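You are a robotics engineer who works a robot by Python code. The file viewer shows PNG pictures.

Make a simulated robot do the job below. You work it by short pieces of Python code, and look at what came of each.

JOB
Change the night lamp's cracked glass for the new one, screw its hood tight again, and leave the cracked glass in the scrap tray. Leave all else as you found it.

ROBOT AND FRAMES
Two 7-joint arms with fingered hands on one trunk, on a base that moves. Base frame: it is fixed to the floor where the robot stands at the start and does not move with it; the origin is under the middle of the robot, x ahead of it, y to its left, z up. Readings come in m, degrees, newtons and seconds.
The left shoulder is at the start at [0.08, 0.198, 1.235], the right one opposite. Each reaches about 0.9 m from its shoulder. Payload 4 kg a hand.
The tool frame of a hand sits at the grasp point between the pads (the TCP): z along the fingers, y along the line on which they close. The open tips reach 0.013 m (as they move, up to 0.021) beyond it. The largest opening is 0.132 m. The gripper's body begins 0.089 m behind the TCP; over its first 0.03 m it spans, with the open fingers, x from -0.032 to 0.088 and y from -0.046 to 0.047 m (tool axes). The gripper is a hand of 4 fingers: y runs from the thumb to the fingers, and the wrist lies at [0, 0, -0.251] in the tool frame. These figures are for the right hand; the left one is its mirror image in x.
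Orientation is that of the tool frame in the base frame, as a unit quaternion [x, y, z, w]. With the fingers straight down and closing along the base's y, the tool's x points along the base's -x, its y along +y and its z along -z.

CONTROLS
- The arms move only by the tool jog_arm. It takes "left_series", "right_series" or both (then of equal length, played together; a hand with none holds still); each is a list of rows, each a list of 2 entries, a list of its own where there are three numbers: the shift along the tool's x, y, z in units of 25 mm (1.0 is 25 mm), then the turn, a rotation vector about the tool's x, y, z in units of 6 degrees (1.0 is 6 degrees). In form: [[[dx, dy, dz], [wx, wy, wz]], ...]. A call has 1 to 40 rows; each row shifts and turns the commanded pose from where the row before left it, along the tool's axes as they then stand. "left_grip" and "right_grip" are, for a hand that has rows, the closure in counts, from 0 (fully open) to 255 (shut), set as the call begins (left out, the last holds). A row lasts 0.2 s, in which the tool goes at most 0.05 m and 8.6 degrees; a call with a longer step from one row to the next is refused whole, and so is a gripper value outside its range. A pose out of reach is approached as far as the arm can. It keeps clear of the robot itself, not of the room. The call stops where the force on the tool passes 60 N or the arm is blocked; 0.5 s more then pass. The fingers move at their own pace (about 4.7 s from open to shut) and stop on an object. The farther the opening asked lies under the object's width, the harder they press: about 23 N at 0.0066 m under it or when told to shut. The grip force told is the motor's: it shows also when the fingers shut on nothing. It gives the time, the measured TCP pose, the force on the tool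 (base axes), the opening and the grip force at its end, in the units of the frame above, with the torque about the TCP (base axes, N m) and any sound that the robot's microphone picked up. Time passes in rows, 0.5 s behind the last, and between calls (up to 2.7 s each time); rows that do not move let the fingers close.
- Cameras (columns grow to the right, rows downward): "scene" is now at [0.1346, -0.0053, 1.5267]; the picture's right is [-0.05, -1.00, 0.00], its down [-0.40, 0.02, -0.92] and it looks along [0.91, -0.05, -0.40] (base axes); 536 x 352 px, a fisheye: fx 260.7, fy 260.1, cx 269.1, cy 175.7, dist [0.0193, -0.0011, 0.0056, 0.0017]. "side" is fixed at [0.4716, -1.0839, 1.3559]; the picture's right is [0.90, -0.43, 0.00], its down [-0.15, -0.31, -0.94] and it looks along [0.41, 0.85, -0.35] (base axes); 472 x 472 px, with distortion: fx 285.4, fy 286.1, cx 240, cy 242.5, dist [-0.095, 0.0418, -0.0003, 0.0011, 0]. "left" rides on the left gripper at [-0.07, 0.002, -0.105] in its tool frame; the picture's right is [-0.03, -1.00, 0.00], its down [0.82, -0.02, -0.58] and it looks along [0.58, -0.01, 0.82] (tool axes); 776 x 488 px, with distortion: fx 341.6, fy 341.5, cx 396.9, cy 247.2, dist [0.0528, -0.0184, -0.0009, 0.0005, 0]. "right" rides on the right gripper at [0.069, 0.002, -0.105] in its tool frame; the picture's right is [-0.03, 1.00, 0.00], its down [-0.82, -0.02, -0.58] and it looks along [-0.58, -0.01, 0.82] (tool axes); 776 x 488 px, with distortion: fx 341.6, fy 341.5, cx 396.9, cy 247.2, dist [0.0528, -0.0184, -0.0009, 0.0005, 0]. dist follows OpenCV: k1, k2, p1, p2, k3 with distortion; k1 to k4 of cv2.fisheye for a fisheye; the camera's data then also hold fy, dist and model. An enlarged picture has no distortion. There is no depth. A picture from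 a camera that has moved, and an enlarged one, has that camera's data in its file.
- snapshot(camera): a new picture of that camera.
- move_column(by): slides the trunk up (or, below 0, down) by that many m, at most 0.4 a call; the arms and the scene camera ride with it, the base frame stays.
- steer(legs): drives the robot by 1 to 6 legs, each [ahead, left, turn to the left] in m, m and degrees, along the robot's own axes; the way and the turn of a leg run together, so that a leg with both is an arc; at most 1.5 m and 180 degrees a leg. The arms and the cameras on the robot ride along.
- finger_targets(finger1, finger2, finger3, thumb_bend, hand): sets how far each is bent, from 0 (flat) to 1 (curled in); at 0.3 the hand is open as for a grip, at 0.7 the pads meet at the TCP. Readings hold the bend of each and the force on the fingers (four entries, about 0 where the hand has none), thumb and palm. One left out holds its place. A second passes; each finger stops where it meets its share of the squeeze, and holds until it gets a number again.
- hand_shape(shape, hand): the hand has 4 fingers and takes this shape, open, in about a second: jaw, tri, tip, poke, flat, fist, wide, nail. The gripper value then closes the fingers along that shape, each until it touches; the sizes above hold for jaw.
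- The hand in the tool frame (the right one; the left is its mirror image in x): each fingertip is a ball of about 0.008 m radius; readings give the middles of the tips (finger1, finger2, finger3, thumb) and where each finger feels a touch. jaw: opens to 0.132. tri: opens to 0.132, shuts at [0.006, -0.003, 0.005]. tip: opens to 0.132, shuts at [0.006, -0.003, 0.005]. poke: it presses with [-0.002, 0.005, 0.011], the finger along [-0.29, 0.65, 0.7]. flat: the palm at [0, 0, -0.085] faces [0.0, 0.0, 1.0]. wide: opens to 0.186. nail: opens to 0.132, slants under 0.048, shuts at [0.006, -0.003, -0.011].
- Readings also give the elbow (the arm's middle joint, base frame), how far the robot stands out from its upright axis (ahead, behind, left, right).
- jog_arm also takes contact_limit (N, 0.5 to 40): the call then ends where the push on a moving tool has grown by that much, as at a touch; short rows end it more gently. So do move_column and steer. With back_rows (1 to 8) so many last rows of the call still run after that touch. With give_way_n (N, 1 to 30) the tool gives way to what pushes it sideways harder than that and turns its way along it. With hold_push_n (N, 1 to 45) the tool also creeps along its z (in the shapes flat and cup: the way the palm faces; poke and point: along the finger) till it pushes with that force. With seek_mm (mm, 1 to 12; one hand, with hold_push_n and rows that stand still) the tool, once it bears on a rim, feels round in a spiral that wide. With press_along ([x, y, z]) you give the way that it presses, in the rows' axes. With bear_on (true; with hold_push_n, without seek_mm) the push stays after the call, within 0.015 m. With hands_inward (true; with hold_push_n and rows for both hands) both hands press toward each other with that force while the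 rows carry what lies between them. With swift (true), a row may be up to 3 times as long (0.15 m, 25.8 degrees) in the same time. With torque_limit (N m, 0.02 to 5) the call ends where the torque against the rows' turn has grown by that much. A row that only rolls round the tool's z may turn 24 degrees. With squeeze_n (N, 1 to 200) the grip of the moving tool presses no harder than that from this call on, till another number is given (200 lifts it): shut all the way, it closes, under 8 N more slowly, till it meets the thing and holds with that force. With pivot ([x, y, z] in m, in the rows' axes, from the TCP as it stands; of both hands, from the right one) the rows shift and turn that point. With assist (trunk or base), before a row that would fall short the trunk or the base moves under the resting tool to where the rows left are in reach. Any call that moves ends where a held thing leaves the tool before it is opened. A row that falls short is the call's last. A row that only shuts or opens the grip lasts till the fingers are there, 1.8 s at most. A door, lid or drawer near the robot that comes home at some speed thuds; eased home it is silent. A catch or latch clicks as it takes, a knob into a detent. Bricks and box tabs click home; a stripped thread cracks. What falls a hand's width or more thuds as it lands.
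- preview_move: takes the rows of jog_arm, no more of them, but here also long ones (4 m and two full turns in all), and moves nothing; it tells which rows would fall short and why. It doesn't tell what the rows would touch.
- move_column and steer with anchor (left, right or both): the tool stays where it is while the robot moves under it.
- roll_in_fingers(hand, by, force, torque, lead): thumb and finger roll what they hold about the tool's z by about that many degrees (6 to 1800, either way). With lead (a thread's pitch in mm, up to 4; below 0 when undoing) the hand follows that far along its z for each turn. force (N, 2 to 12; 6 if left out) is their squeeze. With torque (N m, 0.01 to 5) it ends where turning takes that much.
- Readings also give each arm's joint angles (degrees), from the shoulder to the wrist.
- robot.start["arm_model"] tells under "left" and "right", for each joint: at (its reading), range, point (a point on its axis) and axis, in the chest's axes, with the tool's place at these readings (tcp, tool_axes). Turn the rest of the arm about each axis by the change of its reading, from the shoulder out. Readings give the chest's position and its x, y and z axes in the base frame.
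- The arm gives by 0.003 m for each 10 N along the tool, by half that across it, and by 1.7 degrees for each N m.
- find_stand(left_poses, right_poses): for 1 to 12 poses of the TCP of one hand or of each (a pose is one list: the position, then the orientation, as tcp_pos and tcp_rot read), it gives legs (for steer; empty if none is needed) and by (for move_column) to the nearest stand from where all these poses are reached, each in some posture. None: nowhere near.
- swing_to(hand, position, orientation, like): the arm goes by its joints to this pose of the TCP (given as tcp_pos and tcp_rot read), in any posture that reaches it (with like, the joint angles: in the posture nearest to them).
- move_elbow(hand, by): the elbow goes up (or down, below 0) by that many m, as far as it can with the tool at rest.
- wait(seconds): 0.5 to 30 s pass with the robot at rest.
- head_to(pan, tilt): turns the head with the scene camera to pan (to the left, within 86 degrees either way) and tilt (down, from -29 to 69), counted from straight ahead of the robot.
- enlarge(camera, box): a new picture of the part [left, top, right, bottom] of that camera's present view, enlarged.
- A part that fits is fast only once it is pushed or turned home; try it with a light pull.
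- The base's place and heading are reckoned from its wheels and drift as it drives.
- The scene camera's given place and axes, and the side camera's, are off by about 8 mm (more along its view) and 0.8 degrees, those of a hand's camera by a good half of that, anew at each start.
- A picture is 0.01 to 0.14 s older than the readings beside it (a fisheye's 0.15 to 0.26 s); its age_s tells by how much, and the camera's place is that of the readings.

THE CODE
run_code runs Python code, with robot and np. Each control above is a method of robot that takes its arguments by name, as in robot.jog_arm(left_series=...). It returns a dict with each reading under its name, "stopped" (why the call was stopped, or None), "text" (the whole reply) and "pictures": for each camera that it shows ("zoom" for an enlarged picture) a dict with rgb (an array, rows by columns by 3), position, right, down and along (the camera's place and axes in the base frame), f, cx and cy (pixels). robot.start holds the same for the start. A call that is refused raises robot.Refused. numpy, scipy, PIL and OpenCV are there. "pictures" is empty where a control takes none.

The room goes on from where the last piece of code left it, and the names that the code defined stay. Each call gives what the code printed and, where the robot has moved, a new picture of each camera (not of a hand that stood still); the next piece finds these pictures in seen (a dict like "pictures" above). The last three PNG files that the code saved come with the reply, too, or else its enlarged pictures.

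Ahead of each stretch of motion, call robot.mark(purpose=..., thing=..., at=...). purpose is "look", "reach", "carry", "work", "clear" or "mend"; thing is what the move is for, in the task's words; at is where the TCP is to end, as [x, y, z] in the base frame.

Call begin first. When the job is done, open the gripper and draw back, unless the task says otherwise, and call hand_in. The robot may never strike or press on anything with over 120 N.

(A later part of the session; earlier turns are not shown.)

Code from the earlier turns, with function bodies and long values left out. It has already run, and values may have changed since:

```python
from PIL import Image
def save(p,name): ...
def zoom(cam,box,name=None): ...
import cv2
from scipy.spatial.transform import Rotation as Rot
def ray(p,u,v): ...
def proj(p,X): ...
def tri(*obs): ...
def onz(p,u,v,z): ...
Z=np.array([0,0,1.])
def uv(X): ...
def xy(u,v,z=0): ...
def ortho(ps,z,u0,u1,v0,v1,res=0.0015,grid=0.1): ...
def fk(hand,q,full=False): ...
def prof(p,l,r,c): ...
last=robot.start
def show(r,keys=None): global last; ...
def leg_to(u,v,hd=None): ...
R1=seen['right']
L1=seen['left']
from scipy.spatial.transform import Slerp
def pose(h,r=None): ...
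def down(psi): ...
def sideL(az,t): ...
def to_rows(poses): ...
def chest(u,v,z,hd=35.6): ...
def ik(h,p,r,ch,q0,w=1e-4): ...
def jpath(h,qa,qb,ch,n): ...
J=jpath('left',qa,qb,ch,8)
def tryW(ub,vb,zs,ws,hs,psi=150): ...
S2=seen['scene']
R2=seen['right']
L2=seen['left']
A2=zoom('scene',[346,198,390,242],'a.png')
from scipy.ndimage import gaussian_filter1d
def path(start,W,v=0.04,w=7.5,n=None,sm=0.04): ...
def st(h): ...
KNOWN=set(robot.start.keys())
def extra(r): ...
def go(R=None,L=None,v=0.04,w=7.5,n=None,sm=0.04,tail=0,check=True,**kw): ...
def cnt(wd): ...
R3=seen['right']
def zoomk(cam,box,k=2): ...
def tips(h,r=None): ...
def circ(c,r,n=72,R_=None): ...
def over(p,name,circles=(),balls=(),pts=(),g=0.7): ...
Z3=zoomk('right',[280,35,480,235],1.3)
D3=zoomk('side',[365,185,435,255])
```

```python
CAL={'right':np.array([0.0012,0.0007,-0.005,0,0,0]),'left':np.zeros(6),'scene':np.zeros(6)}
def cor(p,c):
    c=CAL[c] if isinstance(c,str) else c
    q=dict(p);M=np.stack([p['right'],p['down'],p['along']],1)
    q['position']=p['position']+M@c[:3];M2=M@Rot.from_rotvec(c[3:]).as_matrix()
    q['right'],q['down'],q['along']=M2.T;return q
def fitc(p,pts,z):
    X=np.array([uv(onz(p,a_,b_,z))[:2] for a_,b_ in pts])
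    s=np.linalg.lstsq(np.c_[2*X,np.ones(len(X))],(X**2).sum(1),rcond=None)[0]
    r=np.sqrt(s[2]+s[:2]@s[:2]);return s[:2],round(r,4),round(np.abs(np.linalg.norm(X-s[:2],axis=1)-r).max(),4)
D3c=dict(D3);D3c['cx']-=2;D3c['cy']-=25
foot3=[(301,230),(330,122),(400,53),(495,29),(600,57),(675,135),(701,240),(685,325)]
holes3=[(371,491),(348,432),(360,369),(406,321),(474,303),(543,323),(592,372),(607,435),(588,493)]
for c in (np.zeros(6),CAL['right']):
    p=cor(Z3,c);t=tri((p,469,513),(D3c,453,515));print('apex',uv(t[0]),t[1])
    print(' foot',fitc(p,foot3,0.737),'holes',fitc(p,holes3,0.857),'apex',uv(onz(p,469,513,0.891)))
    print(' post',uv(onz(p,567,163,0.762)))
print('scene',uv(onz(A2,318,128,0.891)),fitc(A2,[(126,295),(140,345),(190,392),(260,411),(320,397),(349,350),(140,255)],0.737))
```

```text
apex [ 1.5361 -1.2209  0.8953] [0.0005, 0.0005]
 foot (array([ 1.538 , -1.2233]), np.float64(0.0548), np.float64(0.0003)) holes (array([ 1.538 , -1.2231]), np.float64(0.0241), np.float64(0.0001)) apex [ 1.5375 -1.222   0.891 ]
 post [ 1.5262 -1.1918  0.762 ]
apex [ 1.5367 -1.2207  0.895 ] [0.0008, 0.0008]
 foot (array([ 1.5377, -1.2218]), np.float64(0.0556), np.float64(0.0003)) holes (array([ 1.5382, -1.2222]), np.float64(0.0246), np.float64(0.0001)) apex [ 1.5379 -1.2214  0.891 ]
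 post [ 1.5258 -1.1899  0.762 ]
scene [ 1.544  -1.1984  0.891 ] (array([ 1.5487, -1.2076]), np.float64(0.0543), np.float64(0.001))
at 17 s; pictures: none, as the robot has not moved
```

```python
HOME=np.array([1.5378,-1.222])
robot.mark(purpose='reach',thing='night lamp',at=xy(*HOME,0.847).tolist())
go(R=[(xy(*HOME,0.905),down(143)),(xy(*HOME,0.847),down(143))],v=0.018,right_grip=cnt(0.104))
print(last['chest position'],last['right_fingertips'])
D4=zoomk('side',[365,195,435,265]);over(D4,'b.png')
```

```text
stopped: None
  + right joints allow a turn about the tool's z of : [130.0, -210.0]
right uvz [ 1.538  -1.2219  0.8487] psi 142.9 z [ 0.0056  0.0009 -1.    ] F [ 0.6 -0.4  0.3] M [-0.02  0.01  0.  ] w 0.1041 grip 0.1 [0.0, 0.0, 0.0, 0.0, 0.1, 0.1] q [55.4, 68.4, -7.6, 18.0, 152.0, 94.0, 42.8]
[1.2085, 0.231, 1.3084] [[0.0184, 0.0603, 0.0065], [-0.0177, 0.0595, 0.0055], [-0.0175, -0.0595, 0.006], [0.0187, -0.0594, 0.0047]]
at 20 s; pictures: scene, right, side, b.png
```

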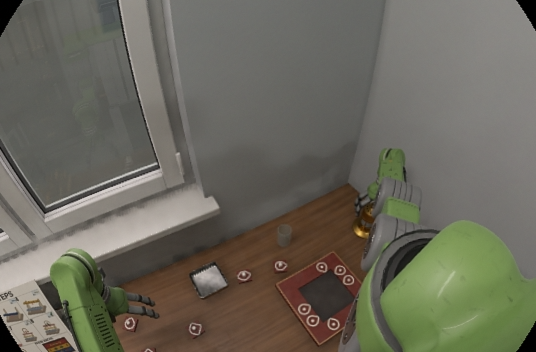

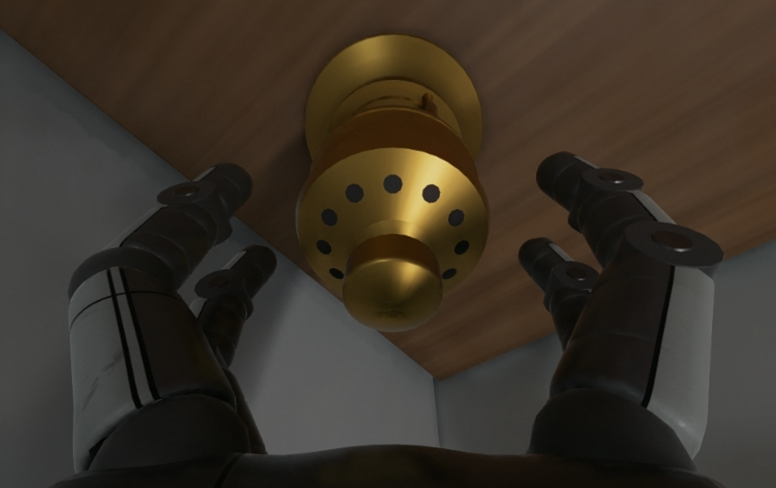

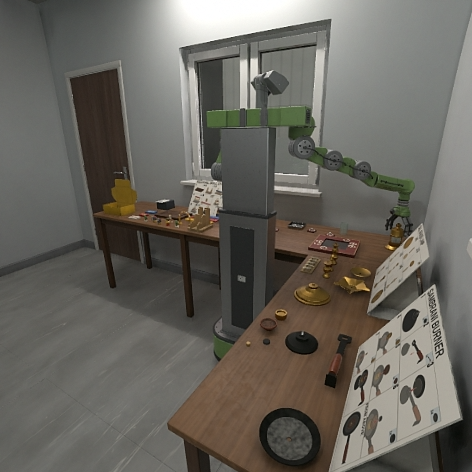

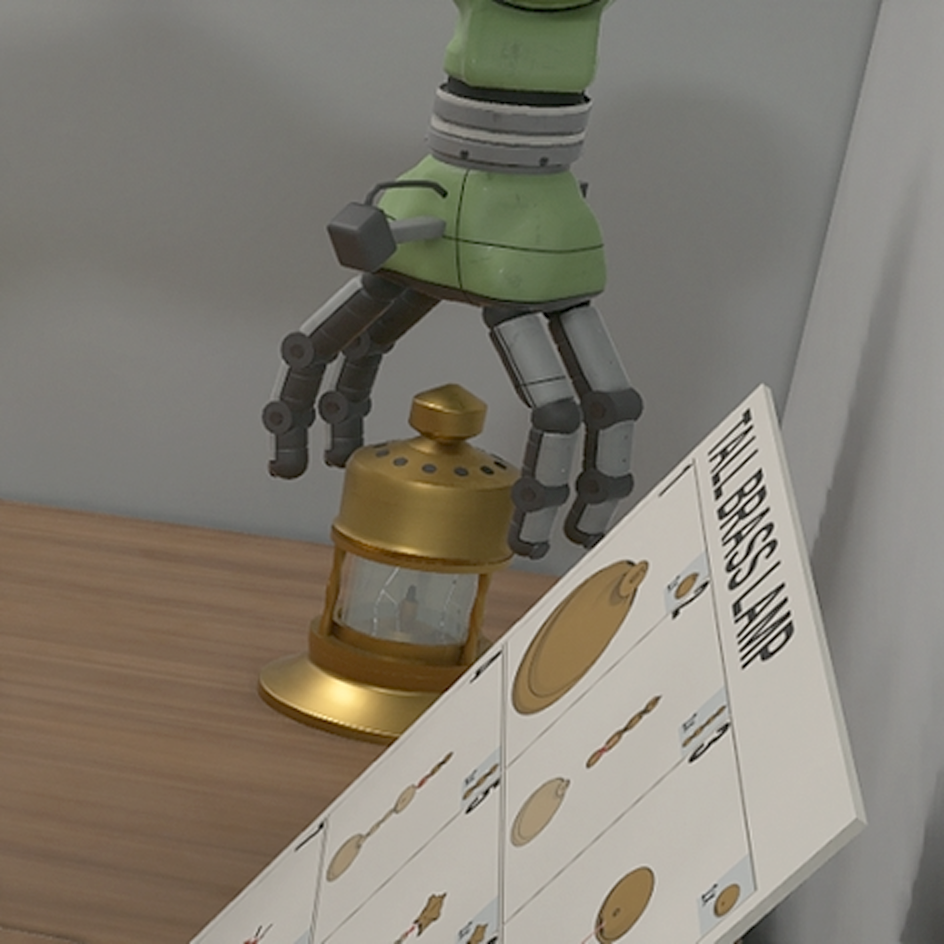

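```python
R4=seen['right'];r4=last
holes4=[(336,273),(324,247),(329.5,217),(354.5,193.5),(392.5,184),(431,193.5),(456,217.5),(462,247.5),(450,273)]
for c in (np.zeros(6),CAL['right']):
    X=np.array([uv(tri((cor(Z3,c),*a_),(cor(R4,c),*b_))[0]) for a_,b_ in zip(holes3,holes4)]);print(X[:,2],fitc(cor(R4,c),holes4,X[:,2].mean()))
go(R=[(xy(*HOME,0.8385),down(143))],v=0.018,right_grip=255,tail=10)
print(last['chest position'],last['right_fingertips'])
D4=zoomk('side',[365,195,435,265]);over(D4,'b.png')
```

```text
[0.8563 0.8572 0.8572 0.8577 0.8563 0.8555 0.8554 0.8564 0.8559] (array([ 1.5381, -1.2238]), np.float64(0.0242), np.float64(0.0001))
[0.8609 0.8617 0.8617 0.8623 0.8609 0.8601 0.86   0.8609 0.8605] (array([ 1.5369, -1.2214]), np.float64(0.0242), np.float64(0.0001))
NOT MOVED: right hand would fall short: row 2 (row 2: the arm is stretched; short by 0.005 m and 0.0 degrees; the last pose is in reach with the trunk moved by -0.05 m; with assist the robot looks for a place from which the rows are in reach)
right fingertips at the last pose, as now bent (base frame): [[1.944, -0.037, 0.831], [1.98, -0.038, 0.831], [1.976, -0.158, 0.832], [1.94, -0.157, 0.833]]
[1.2085, 0.231, 1.3084] [[0.0184, 0.0603, 0.0065], [-0.0177, 0.0595, 0.0055], [-0.0175, -0.0595, 0.006], [0.0187, -0.0594, 0.0047]]
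at 20 s; pictures: scene, side, b.png
```

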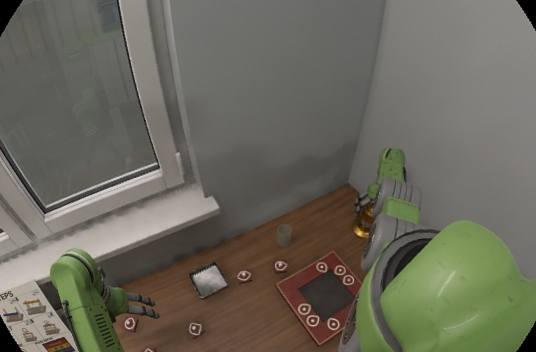

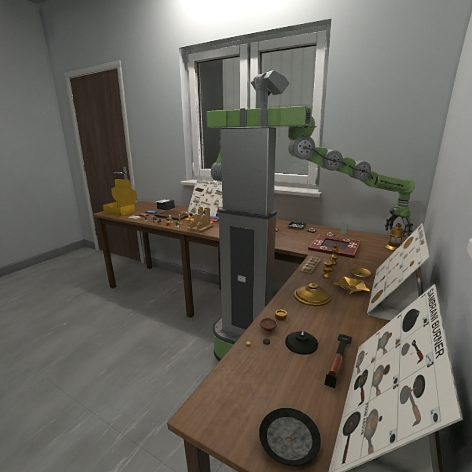

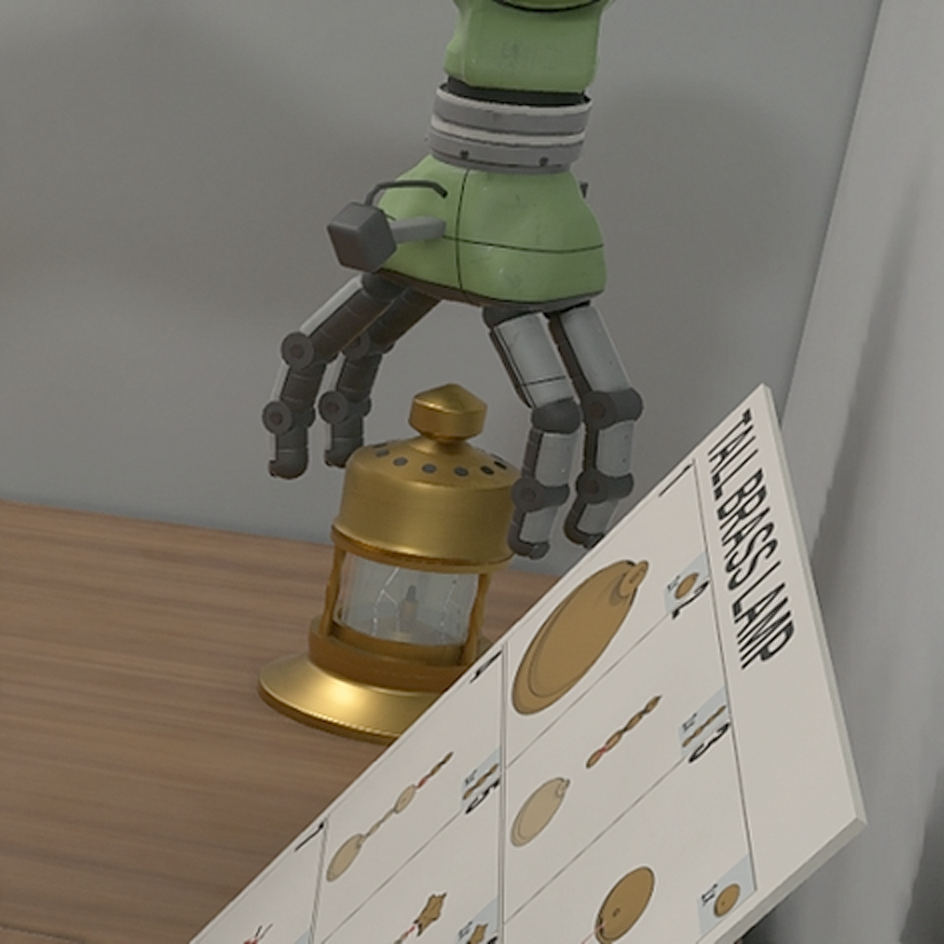

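```python
robot.mark(purpose='reach',thing='night lamp',at=xy(*HOME,0.840).tolist())
show(robot.move_column(by=-0.008),['chest position']);st('right')
ZR=[[0,0,0],[0,0,0]]
def grip(h,c,n=1,**kw):
    show(robot.jog_arm(**{h+'_series':[ZR]*n,h+'_grip':c},**kw));extra(last);st(h);print(last[h+'_fingertips'])
if 0.835<pose('right')[0][2]<0.845: grip('right',255)
D4=zoomk('side',[365,195,435,265]);over(D4,'b.png')
```

```text
stopped: None
  chest position [1.2089, 0.2313, 1.2994]
right uvz [ 1.5392 -1.2216  0.8406] psi 142.9 z [ 0.004  0.002 -1.   ] F [-0.9  0.  -0.8] M [-0.03 -0.03 -0.01] w 0.1041 grip 0.1 [0.0, 0.0, 0.0, 0.0, 0.1, 0.0] q [55.4, 69.3, -7.2, 15.9, 152.5, 92.9, 43.3]
stopped: None
  + left_mean force : [0.0, -0.09, 0.02]
  + right_mean force : [0.08, 0.03, -0.03]
  + right_touch : [[0.0167, 0.0307, 0.0051], [-0.0161, 0.0296, 0.0051], [-0.0157, -0.0336, 0.0057], [0.017, -0.0324, 0.0054]]
  + right joints allow a turn about the tool's z of : [130.0, -210.0]
right uvz [ 1.5396 -1.2213  0.8401] psi 143.0 z [ 0.0012  0.0016 -1.    ] F [ 1.8 -0.3  0.3] M [0.02 0.02 0.06] w 0.0568 grip 23.2 [21.4, 19.6, 19.5, 0.0, 19.7, 0.0] q [55.4, 69.3, -7.3, 15.9, 152.5, 92.9, 43.2]
[[0.0167, 0.0347, 0.005], [-0.0177, 0.0334, 0.0047], [-0.0181, -0.037, 0.0051], [0.0186, -0.0373, 0.005]]
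at 23 s; pictures: scene, right, left, side, b.png
```

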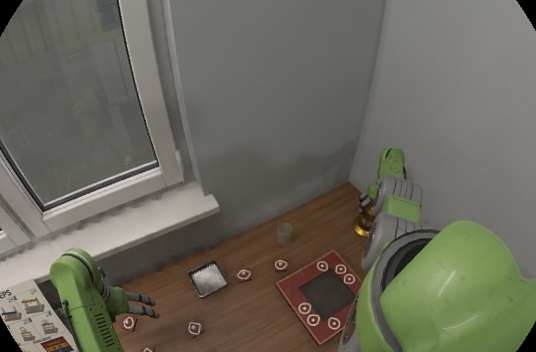

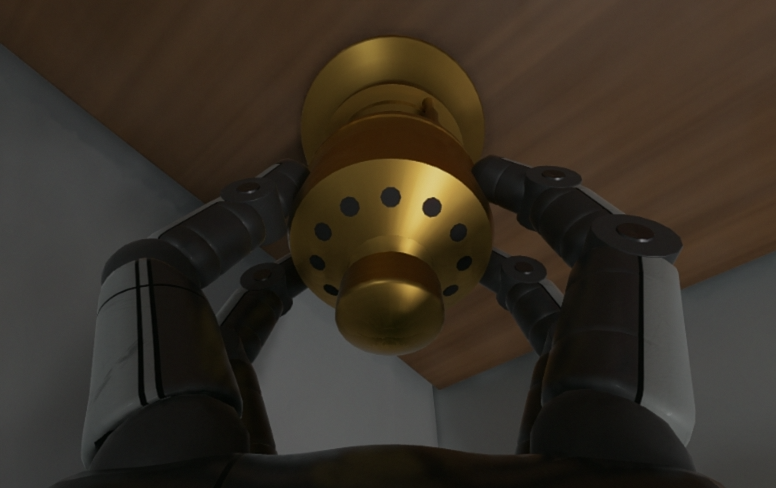

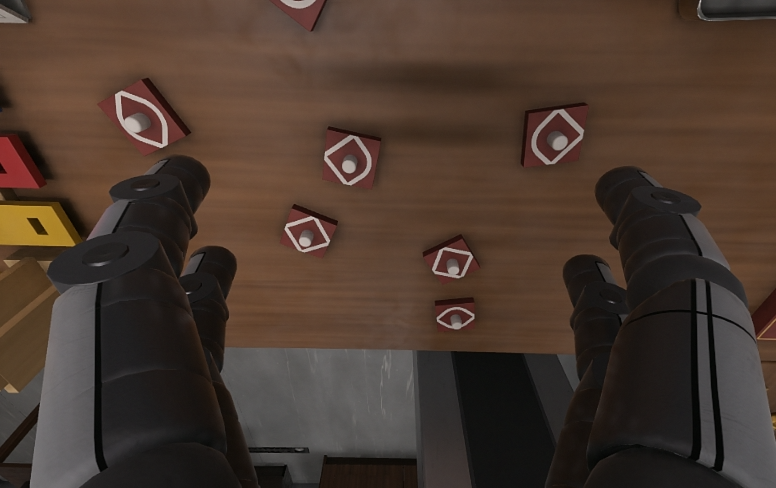

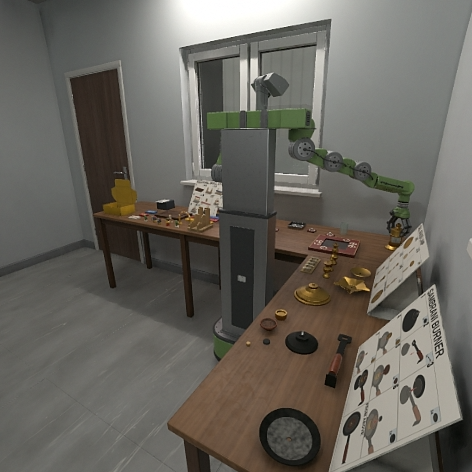

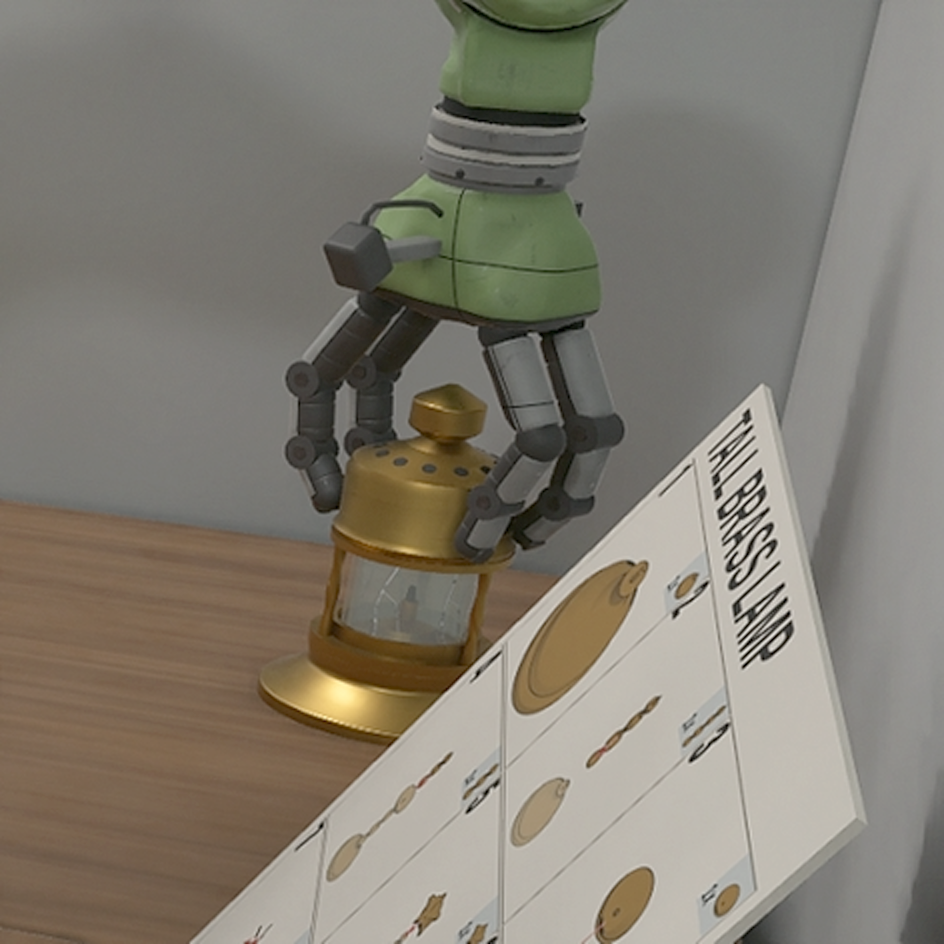

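```python
R5=seen['right'];r5=last;PICK=pose('right')
WS=np.array([1.50,-0.615]);RL=sideL(-25,10)
HOLD=xy(*WS,0.7605)-RL.apply([0.018,0,0.005]);PRE=HOLD-RL.apply([0,0,0.07])+Z*0.004
robot.mark(purpose='carry',thing='night lamp',at=xy(*WS,0.84).tolist())
Lw=[(xy(1.50,-0.40,0.875),J[3][1]),(PRE,RL)]
ok=go(R=[(xy(1.537,-1.218,0.90),down(143)),(xy(1.535,-0.92,0.903),down(112)),(xy(*WS,0.895),down(70)),(xy(*WS,0.852),down(70))],L=Lw,v=0.03,w=6,sm=0.025,tail=3)
```

```text
stopped: None
  + left_mean force : [0.1, 0.02, -0.13]
  + right_mean force : [0.11, -0.11, -13.0]
  + right_touch : [[0.017, 0.031, 0.0053], [-0.015, 0.0291, 0.0061], [-0.0147, -0.0334, 0.0053], [0.0169, -0.0331, 0.0042]]
  + left joints allow a turn about the tool's z of : [180.0, -170.0]
  + right joints allow a turn about the tool's z of : [20.0, -350.0]
right uvz [ 1.5006 -0.6145  0.8502] psi 69.5 z [-0.0019 -0.0006 -1.    ] F [  0.2   0.4 -13. ] M [-0.03 -0.    0.03] w 0.0566 grip 23.1 [22.0, 20.1, 19.1, 0.1, 21.6, 0.1] q [-18.2, -30.3, 57.9, 84.1, 121.5, 145.9, 159.6]
left uvz [ 1.4377 -0.5851  0.7951] psi 156.6 z [ 0.8923 -0.4152 -0.1772] F [ 0.  -1.  -0.1] M [-0.03  0.03 -0.05] w 0.1317 grip 0.0 [0.0, 0.1, 0.0, 0.0, 0.0, 0.0] q [-84.3, -33.0, 16.8, 84.1, 69.6, 68.7, 1.2]
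at 30 s; pictures: scene, right, left, side
```

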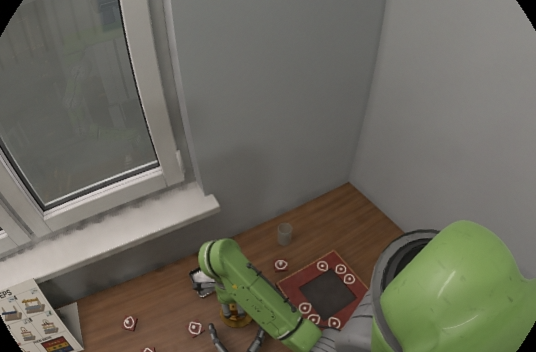

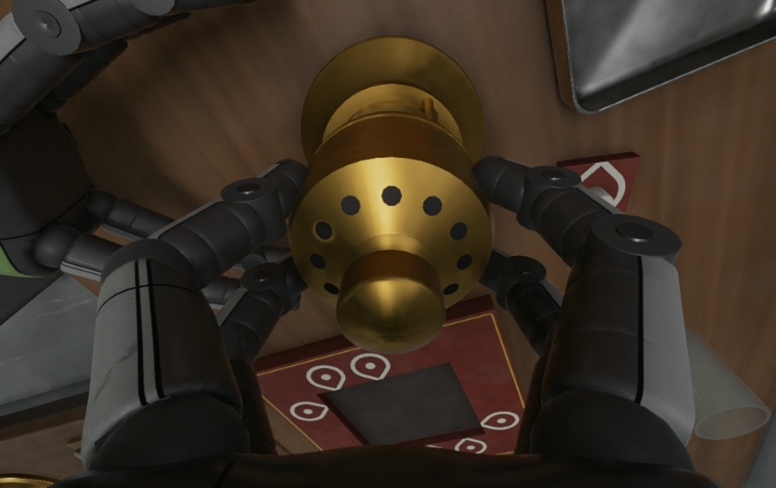

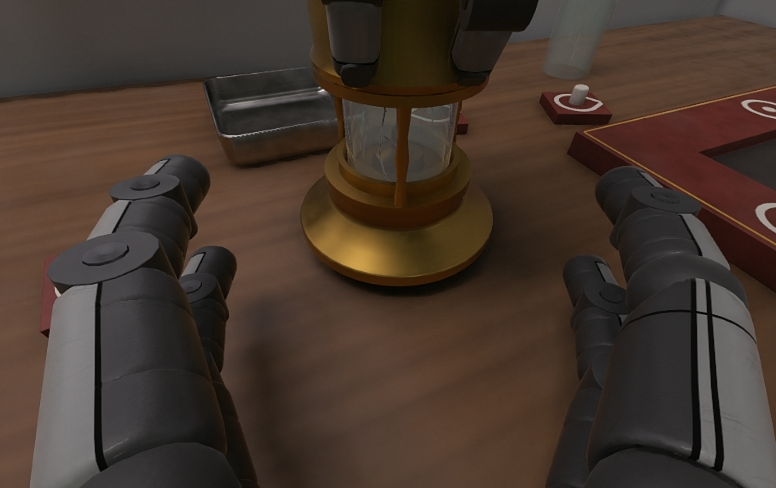

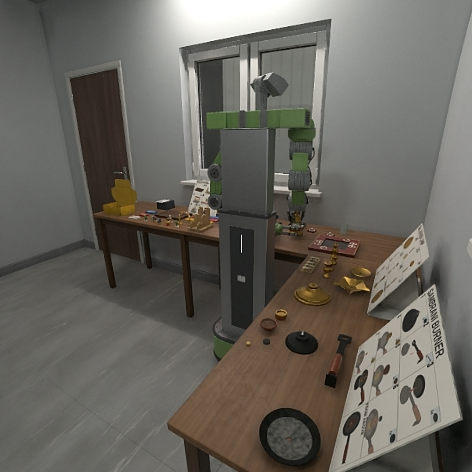

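```python
def rel(h,d,n,turn=0,tail=0,**kw):
    p,r=pose(h);P=[(p+np.array(d)*s,Rot.from_euler('z',turn*s,degrees=True)*r) for s in np.linspace(0,1,n+1)]
    show(robot.jog_arm(**{h+'_series':to_rows(P)+[ZR]*tail},**kw));extra(last);st(h)
rel('right',[0,0,-0.014],5,tail=2,contact_limit=15)
show(robot.head_to(pan=-22,tilt=64));st('right')
ZL=zoomk('left',[270,0,530,300],1.5);over(ZL,'a.png',circles=[(xy(*WS,0.737),0.0555),(xy(*WS,0.766),0.037),(xy(*WS,0.819),0.0372)])
over(robot.snapshot(camera='left')['pictures']['left'],'b.png',balls=list(tips('left'))+list(tips('right')))
```

```text
stopped: None
  + left_mean force : [-0.29, -0.13, 0.09]
  + right_mean force : [-0.4, -2.77, -2.23]
  + right_touch : [[0.0168, 0.0311, 0.0049], [-0.0156, 0.0296, 0.0045], [-0.0156, -0.0329, 0.0057], [0.0173, -0.0322, 0.0058]]
  + right joints allow a turn about the tool's z of : [20.0, -350.0]
right uvz [ 1.5008 -0.6136  0.8385] psi 69.5 z [ 0.0025 -0.0013 -1.    ] F [-2.6 -1.9 -1.3] M [-0.05 -0.07 -0.05] w 0.0566 grip 22.8 [21.6, 20.7, 19.9, 0.0, 22.3, 0.1] q [-18.2, -28.8, 54.6, 84.9, 123.6, 143.1, 161.8]
stopped: None
right uvz [ 1.5008 -0.6135  0.8384] psi 69.4 z [ 0.  0. -1.] F [-0.6 -0.9 -0.4] M [-0.02 -0.1  -0.15] w 0.0568 grip 23.0 [21.9, 22.1, 21.2, 0.0, 25.2, 0.0] q [-18.2, -28.9, 54.6, 84.9, 123.5, 143.2, 161.9]
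at 33 s; pictures: scene, right, side, a.png, b.png
```

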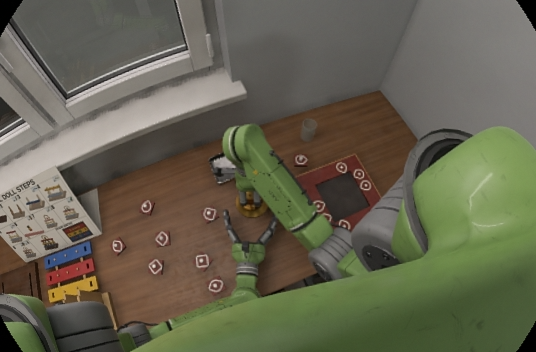

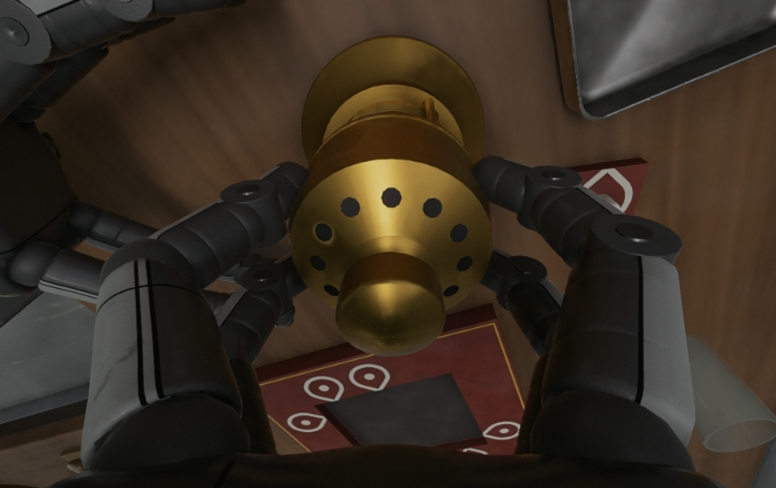

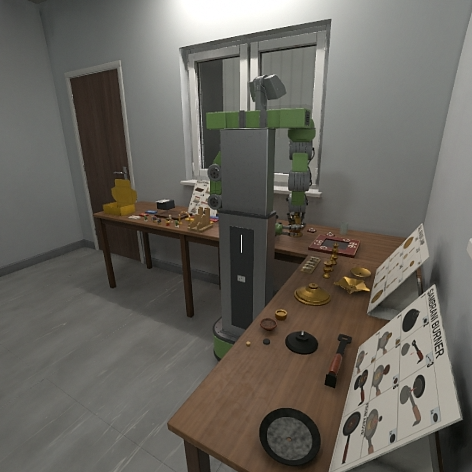

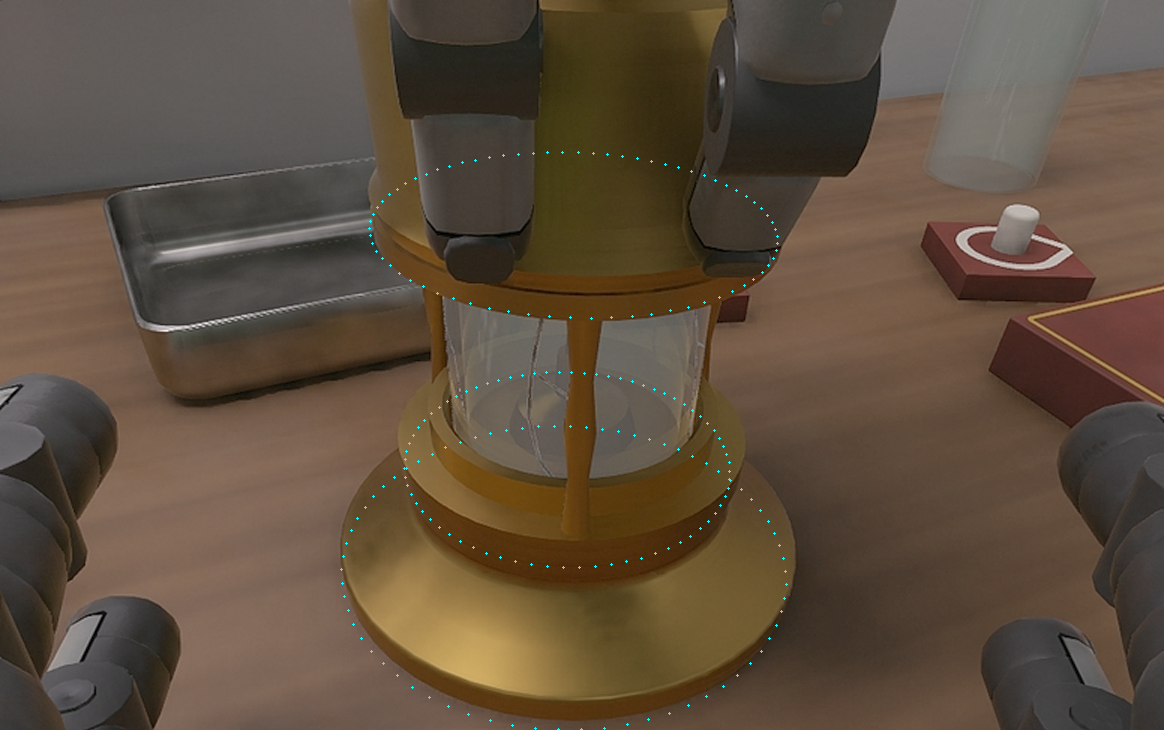

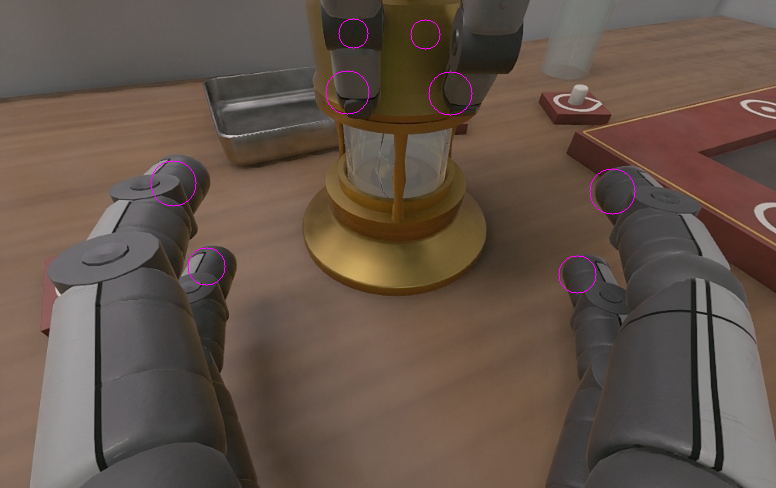

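```python
p,r=pose('right');AX=uv(p+r.apply([0,-0.0012,0]))[:2];print(AX);ZGRIP=p[2]
r6=last;R6=seen['right'];S6=seen['scene']
foot6=[(343,545),(400,642),(480,686),(560,698),(680,676),(760,620),(795,548)]
drum6=[(399,438),(430,497),(500,531),(570,541),(650,531),(720,492),(746,440)]
for z in (0.737,0.742,0.747): print('foot',z,fitc(ZL,foot6,z))
for z in (0.766,0.771,0.776,0.781): print('drum',z,fitc(ZL,drum6,z))
def front(p,u_,v_,r,ax=None):
    o,d=ray(p,u_,v_);c=xy(*(AX if ax is None else ax));a_=d[:2]@d[:2];b_=2*d[:2]@(o-c)[:2];c_=(o-c)[:2]@(o-c)[:2]-r*r
    t=(-b_-np.sqrt(b_*b_-4*a_*c_))/2/a_;return round((o+d*t)[2],4)
print('foot bottom',front(ZL,560,720,0.0555),'foot top',front(ZL,560,698,0.0555),'groove',front(ZL,570,583,0.036),'drum top',front(ZL,570,541,0.038),'flange',front(ZL,575,319,0.037),'hood low',front(ZL,575,291,0.037))
D6=zoomk('side',[272,195,322,245]);over(D6,'b.png',balls=list(tips('left'))+list(tips('right')))
G6=zoomk('left',[500,0,660,130],1.2);over(G6,'a.png')
```

```text
[ 1.4996 -0.6131]
foot 0.737 (array([ 1.5102, -0.6205]), np.float64(0.0582), np.float64(0.0012))
foot 0.742 (array([ 1.5048, -0.618 ]), np.float64(0.0562), np.float64(0.0011))
foot 0.747 (array([ 1.4994, -0.6154]), np.float64(0.0542), np.float64(0.0011))
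drum 0.766 (array([ 1.5106, -0.6208]), np.float64(0.0411), np.float64(0.0006))
drum 0.771 (array([ 1.5038, -0.6176]), np.float64(0.0393), np.float64(0.0005))
drum 0.776 (array([ 1.4971, -0.6144]), np.float64(0.0376), np.float64(0.0005))
drum 0.781 (array([ 1.4904, -0.6112]), np.float64(0.0358), np.float64(0.0005))
foot bottom 0.7418 foot top 0.749 groove 0.7616 drum top 0.7747 flange 0.8192 hood low 0.8237
at 33 s; pictures: b.png, a.png
```

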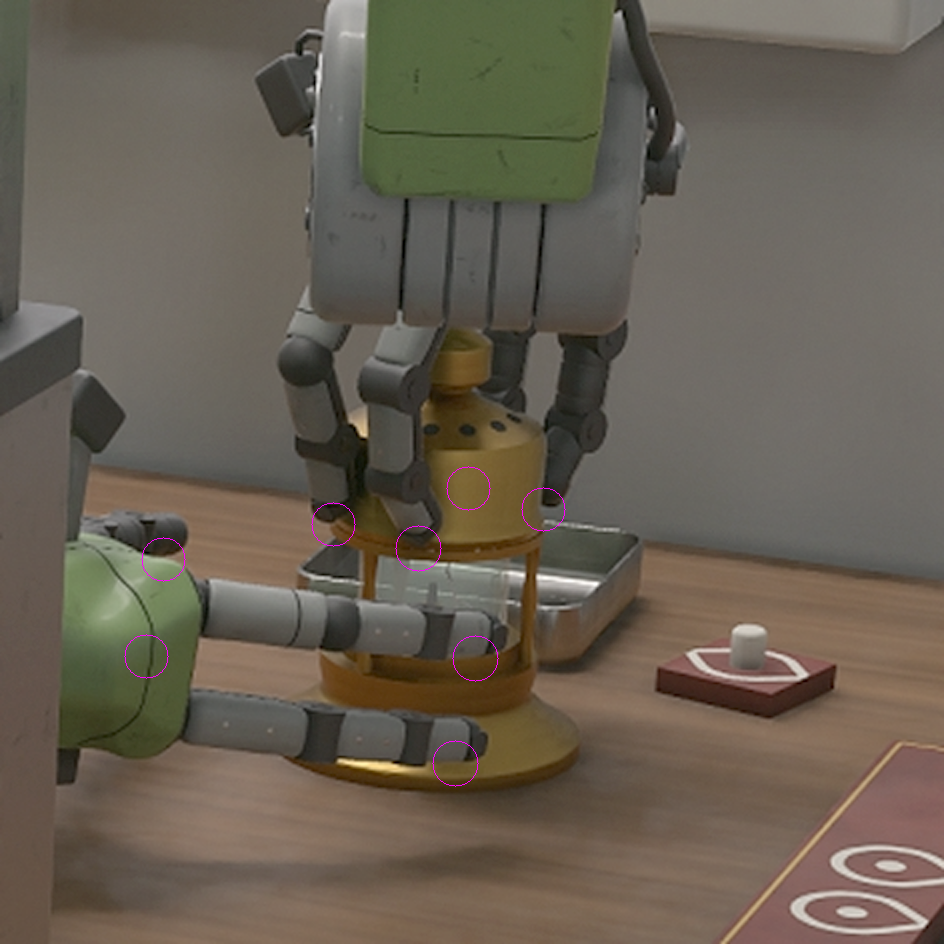

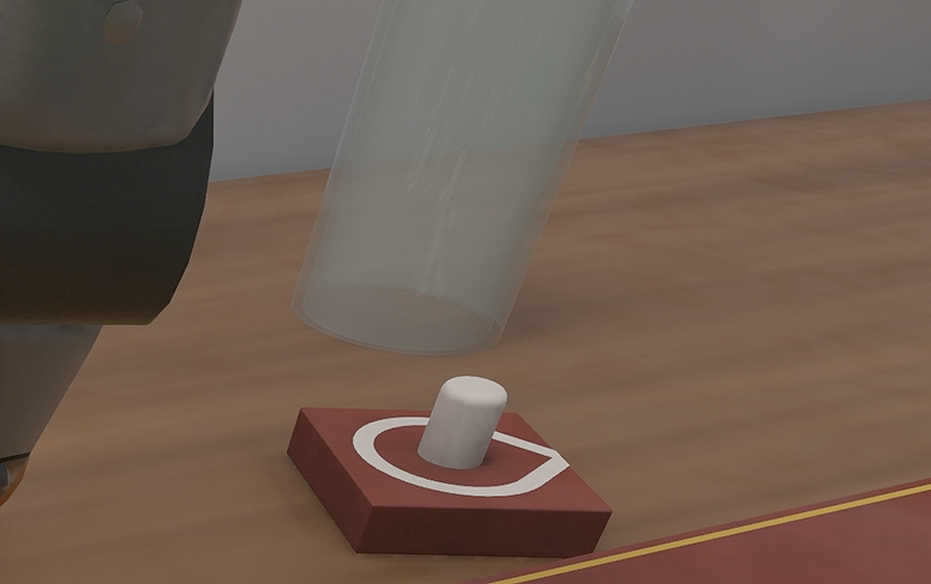

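```python
D6c=dict(D6);D6c['cy']-=27;D6c['cx']+=3
for nm,a_,r_ in [('foot bottom',(425,790),0.0555),('foot top',(425,778),0.0555),('groove',(428,713),0.036),('drum top',(428,683),0.038),('flange',(445,559),0.037),('hood top',(445,450),0.0356)]: print(nm,front(D6c,*a_,r_))
D6x=zoomk('side',[277,208,313,244],2);D6x['cy']-=27*D6x['f']/D6['f'];D6x['cx']+=3
over(D6x,'b.png',balls=list(tips('left'))+list(tips('right')),circles=[(xy(*AX,0.741),0.0555),(xy(*AX,0.77),0.038)])
ZLf=zoomk('left',[130,130,680,330],1.8);over(ZLf,'a.png',balls=list(tips('left')))
```

```text
foot bottom 0.741
foot top 0.7454
groove 0.7627
drum top 0.7743
flange 0.8193
hood top 0.8578
at 33 s; pictures: b.png, a.png
```

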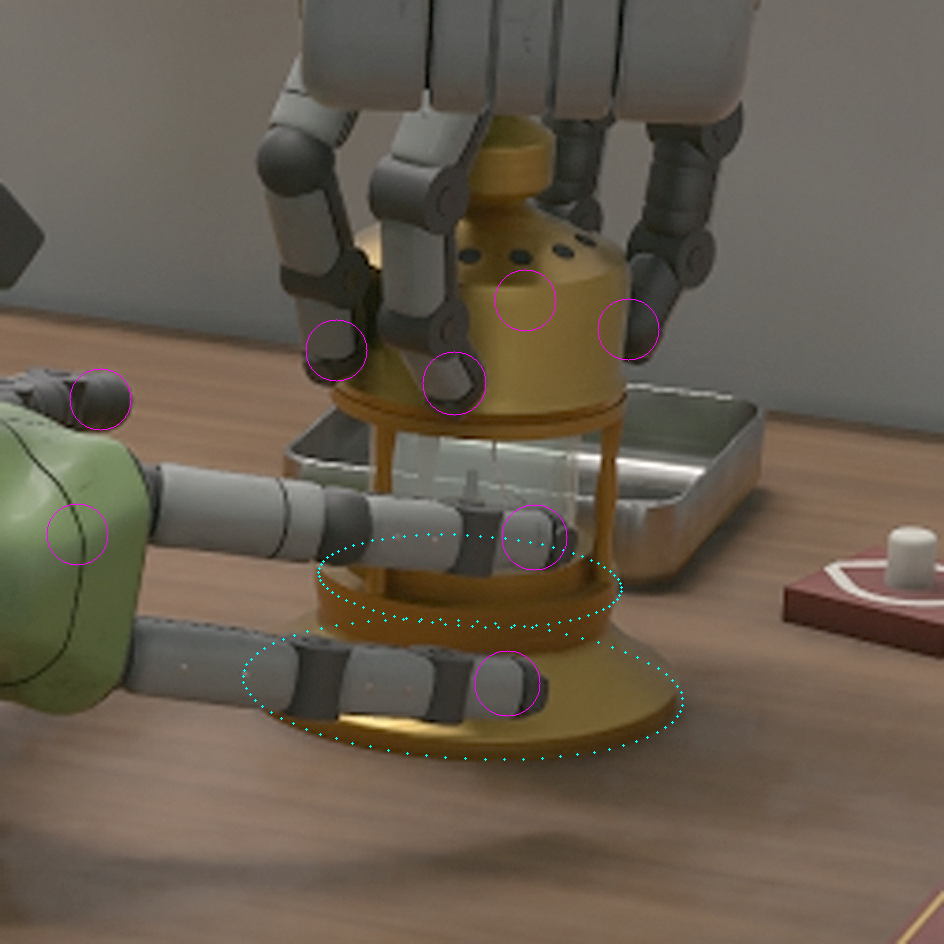

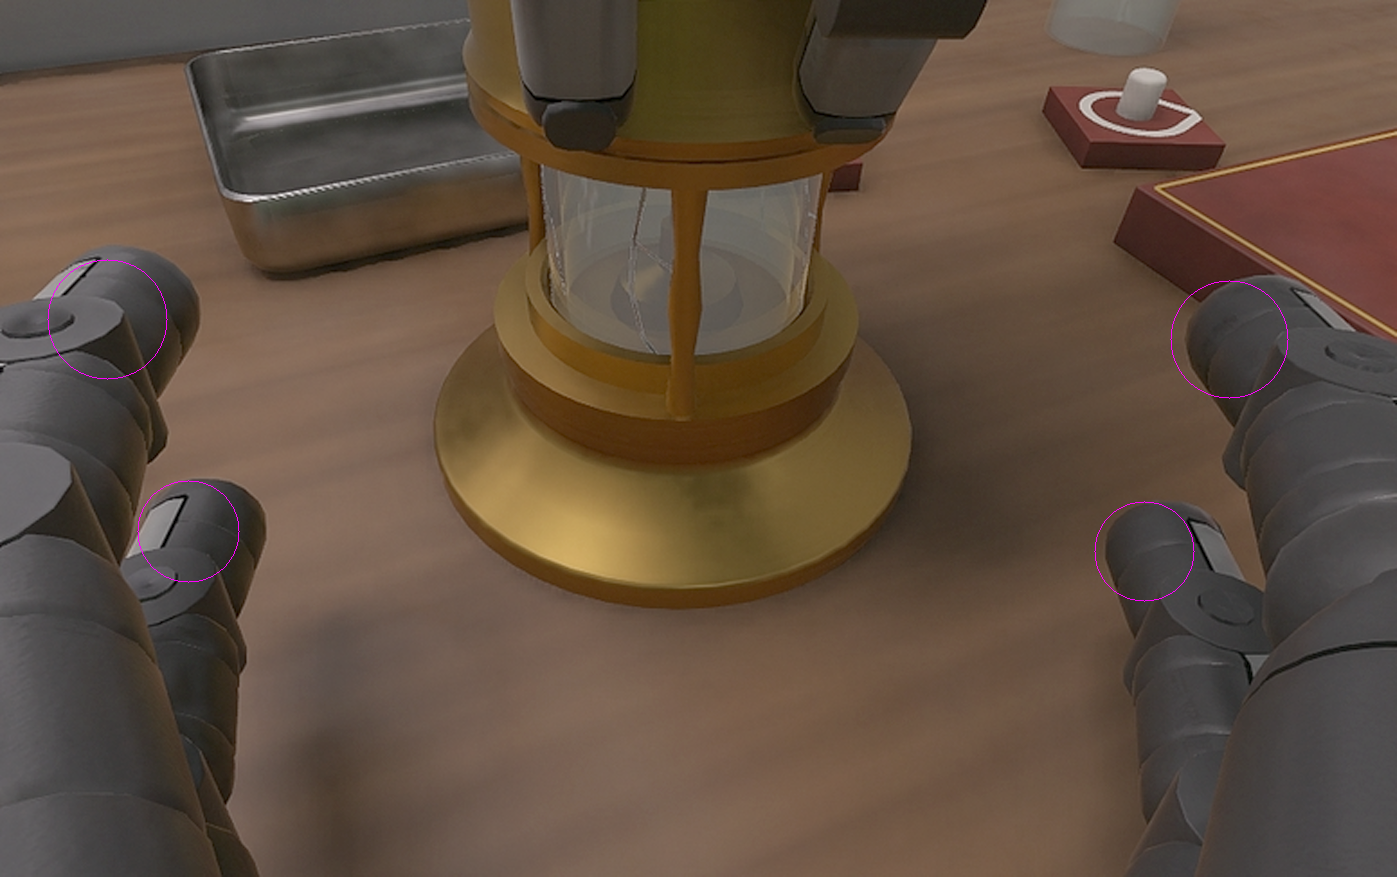

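```python
ZT=0.741;CAL['left']=np.array([-0.0025,0,0,0,0,0]);CAL['right']=np.array([0.0012,0.001,-0.009,0,0,0])
HOLD=xy(*AX,0.7688)-RL.apply([0.018,0,0.004])
robot.mark(purpose='reach',thing='night lamp base',at=HOLD.tolist())
go(L=[(HOLD,RL)],v=0.012,left_grip=cnt(0.094))
print(uv(HOLD),[uv(t) for t in tips('left')])
D7=zoomk('side',[274,203,316,245],2);over(D7,'b.png')
```

```text
stopped: None
  + right_touch : [[0.0167, 0.0309, 0.0055], [-0.0157, 0.0288, 0.005], [-0.015, -0.0331, 0.0058], [0.0163, -0.0335, 0.0056]]
  + left joints allow a turn about the tool's z of : [190.0, -160.0]
left uvz [ 1.5004 -0.6126  0.7896] psi 154.1 z [ 0.8952 -0.4128 -0.1681] F [-0.2  0.5 -0.5] M [ 0.02 -0.    0.01] w 0.0905 grip 0.0 [0.0, 0.0, 0.0, 0.0, 0.0, 0.0] q [-67.5, -25.5, 15.7, 78.3, 67.8, 50.2, 7.7]
[ 1.4989 -0.6127  0.7872] [array([ 1.5314, -0.5656,  0.8067]), array([ 1.5251, -0.5631,  0.7715]), array([ 1.479 , -0.663 ,  0.7711]), array([ 1.4847, -0.6655,  0.8065])]
at 35 s; pictures: scene, left, side, b.png
```

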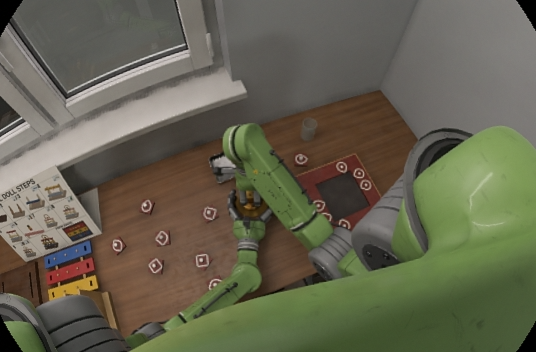

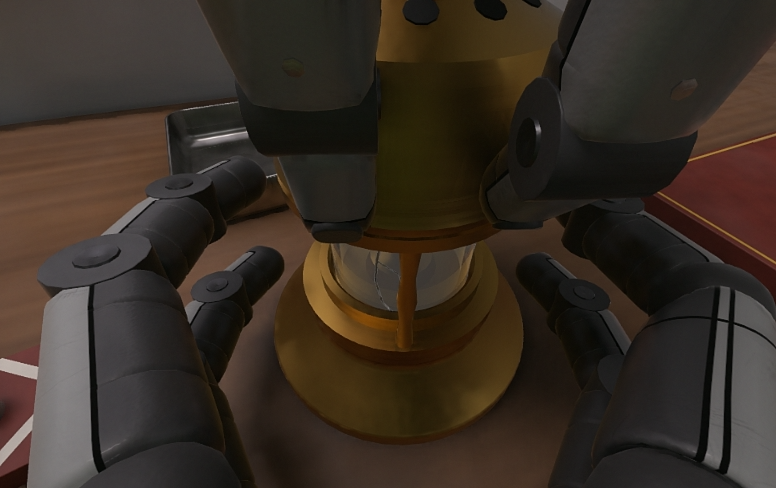

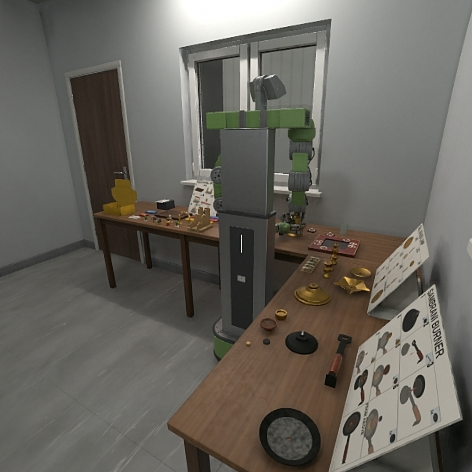

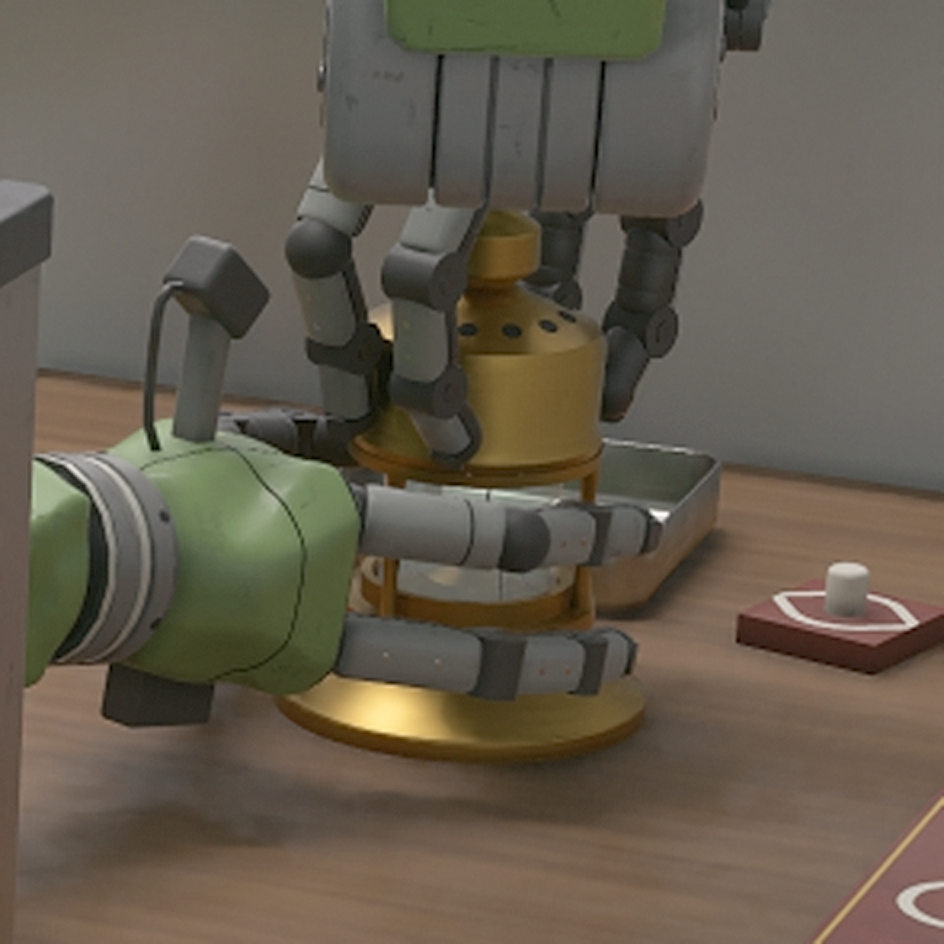

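```python
rel('left',HOLD-pose('left')[0],2,tail=5,left_grip=cnt(0.061))
print(last['left_fingertips'],[uv(t) for t in tips('left')]);st('right')
```

```text
stopped: None
  + left_mean force : [0.53, 1.71, 0.68]
  + left_touch : [None, [0.0178, 0.0374, 0.0066], [0.0181, -0.036, 0.0051], None]
  + right_mean force : [0.28, -1.04, -0.11]
  + right_touch : [[0.0162, 0.031, 0.0053], [-0.0157, 0.0284, 0.005], [-0.0153, -0.0333, 0.0047], [0.016, -0.0328, 0.0049]]
  + left joints allow a turn about the tool's z of : [190.0, -160.0]
left uvz [ 1.4958 -0.6117  0.7868] psi 153.6 z [ 0.8947 -0.4139 -0.168 ] F [0.7 1.1 1.2] M [ 0.01 -0.01  0.05] w 0.065 grip 0.1 [0.1, 5.2, 3.6, 0.1, 0.0, 0.0] q [-68.2, -25.1, 15.4, 77.8, 67.5, 51.2, 7.9]
[[-0.018, 0.0388, 0.0049], [0.0183, 0.0442, 0.0062], [0.0178, -0.0421, 0.006], [-0.0182, -0.0387, 0.004]] [array([ 1.5192, -0.5798,  0.8039]), array([ 1.5172, -0.5728,  0.7679]), array([ 1.4808, -0.651 ,  0.7681]), array([ 1.4858, -0.6498,  0.8039])]
right uvz [ 1.5008 -0.6135  0.8384] psi 69.4 z [ 0.  0. -1.] F [-0.1 -0.9  0. ] M [ 0.05 -0.06 -0.1 ] w 0.0568 grip 23.0 [22.0, 22.0, 21.3, 0.0, 25.2, 0.1] q [-18.2, -28.9, 54.7, 84.9, 123.5, 143.2, 161.8]
at 37 s; pictures: scene, left, side
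```

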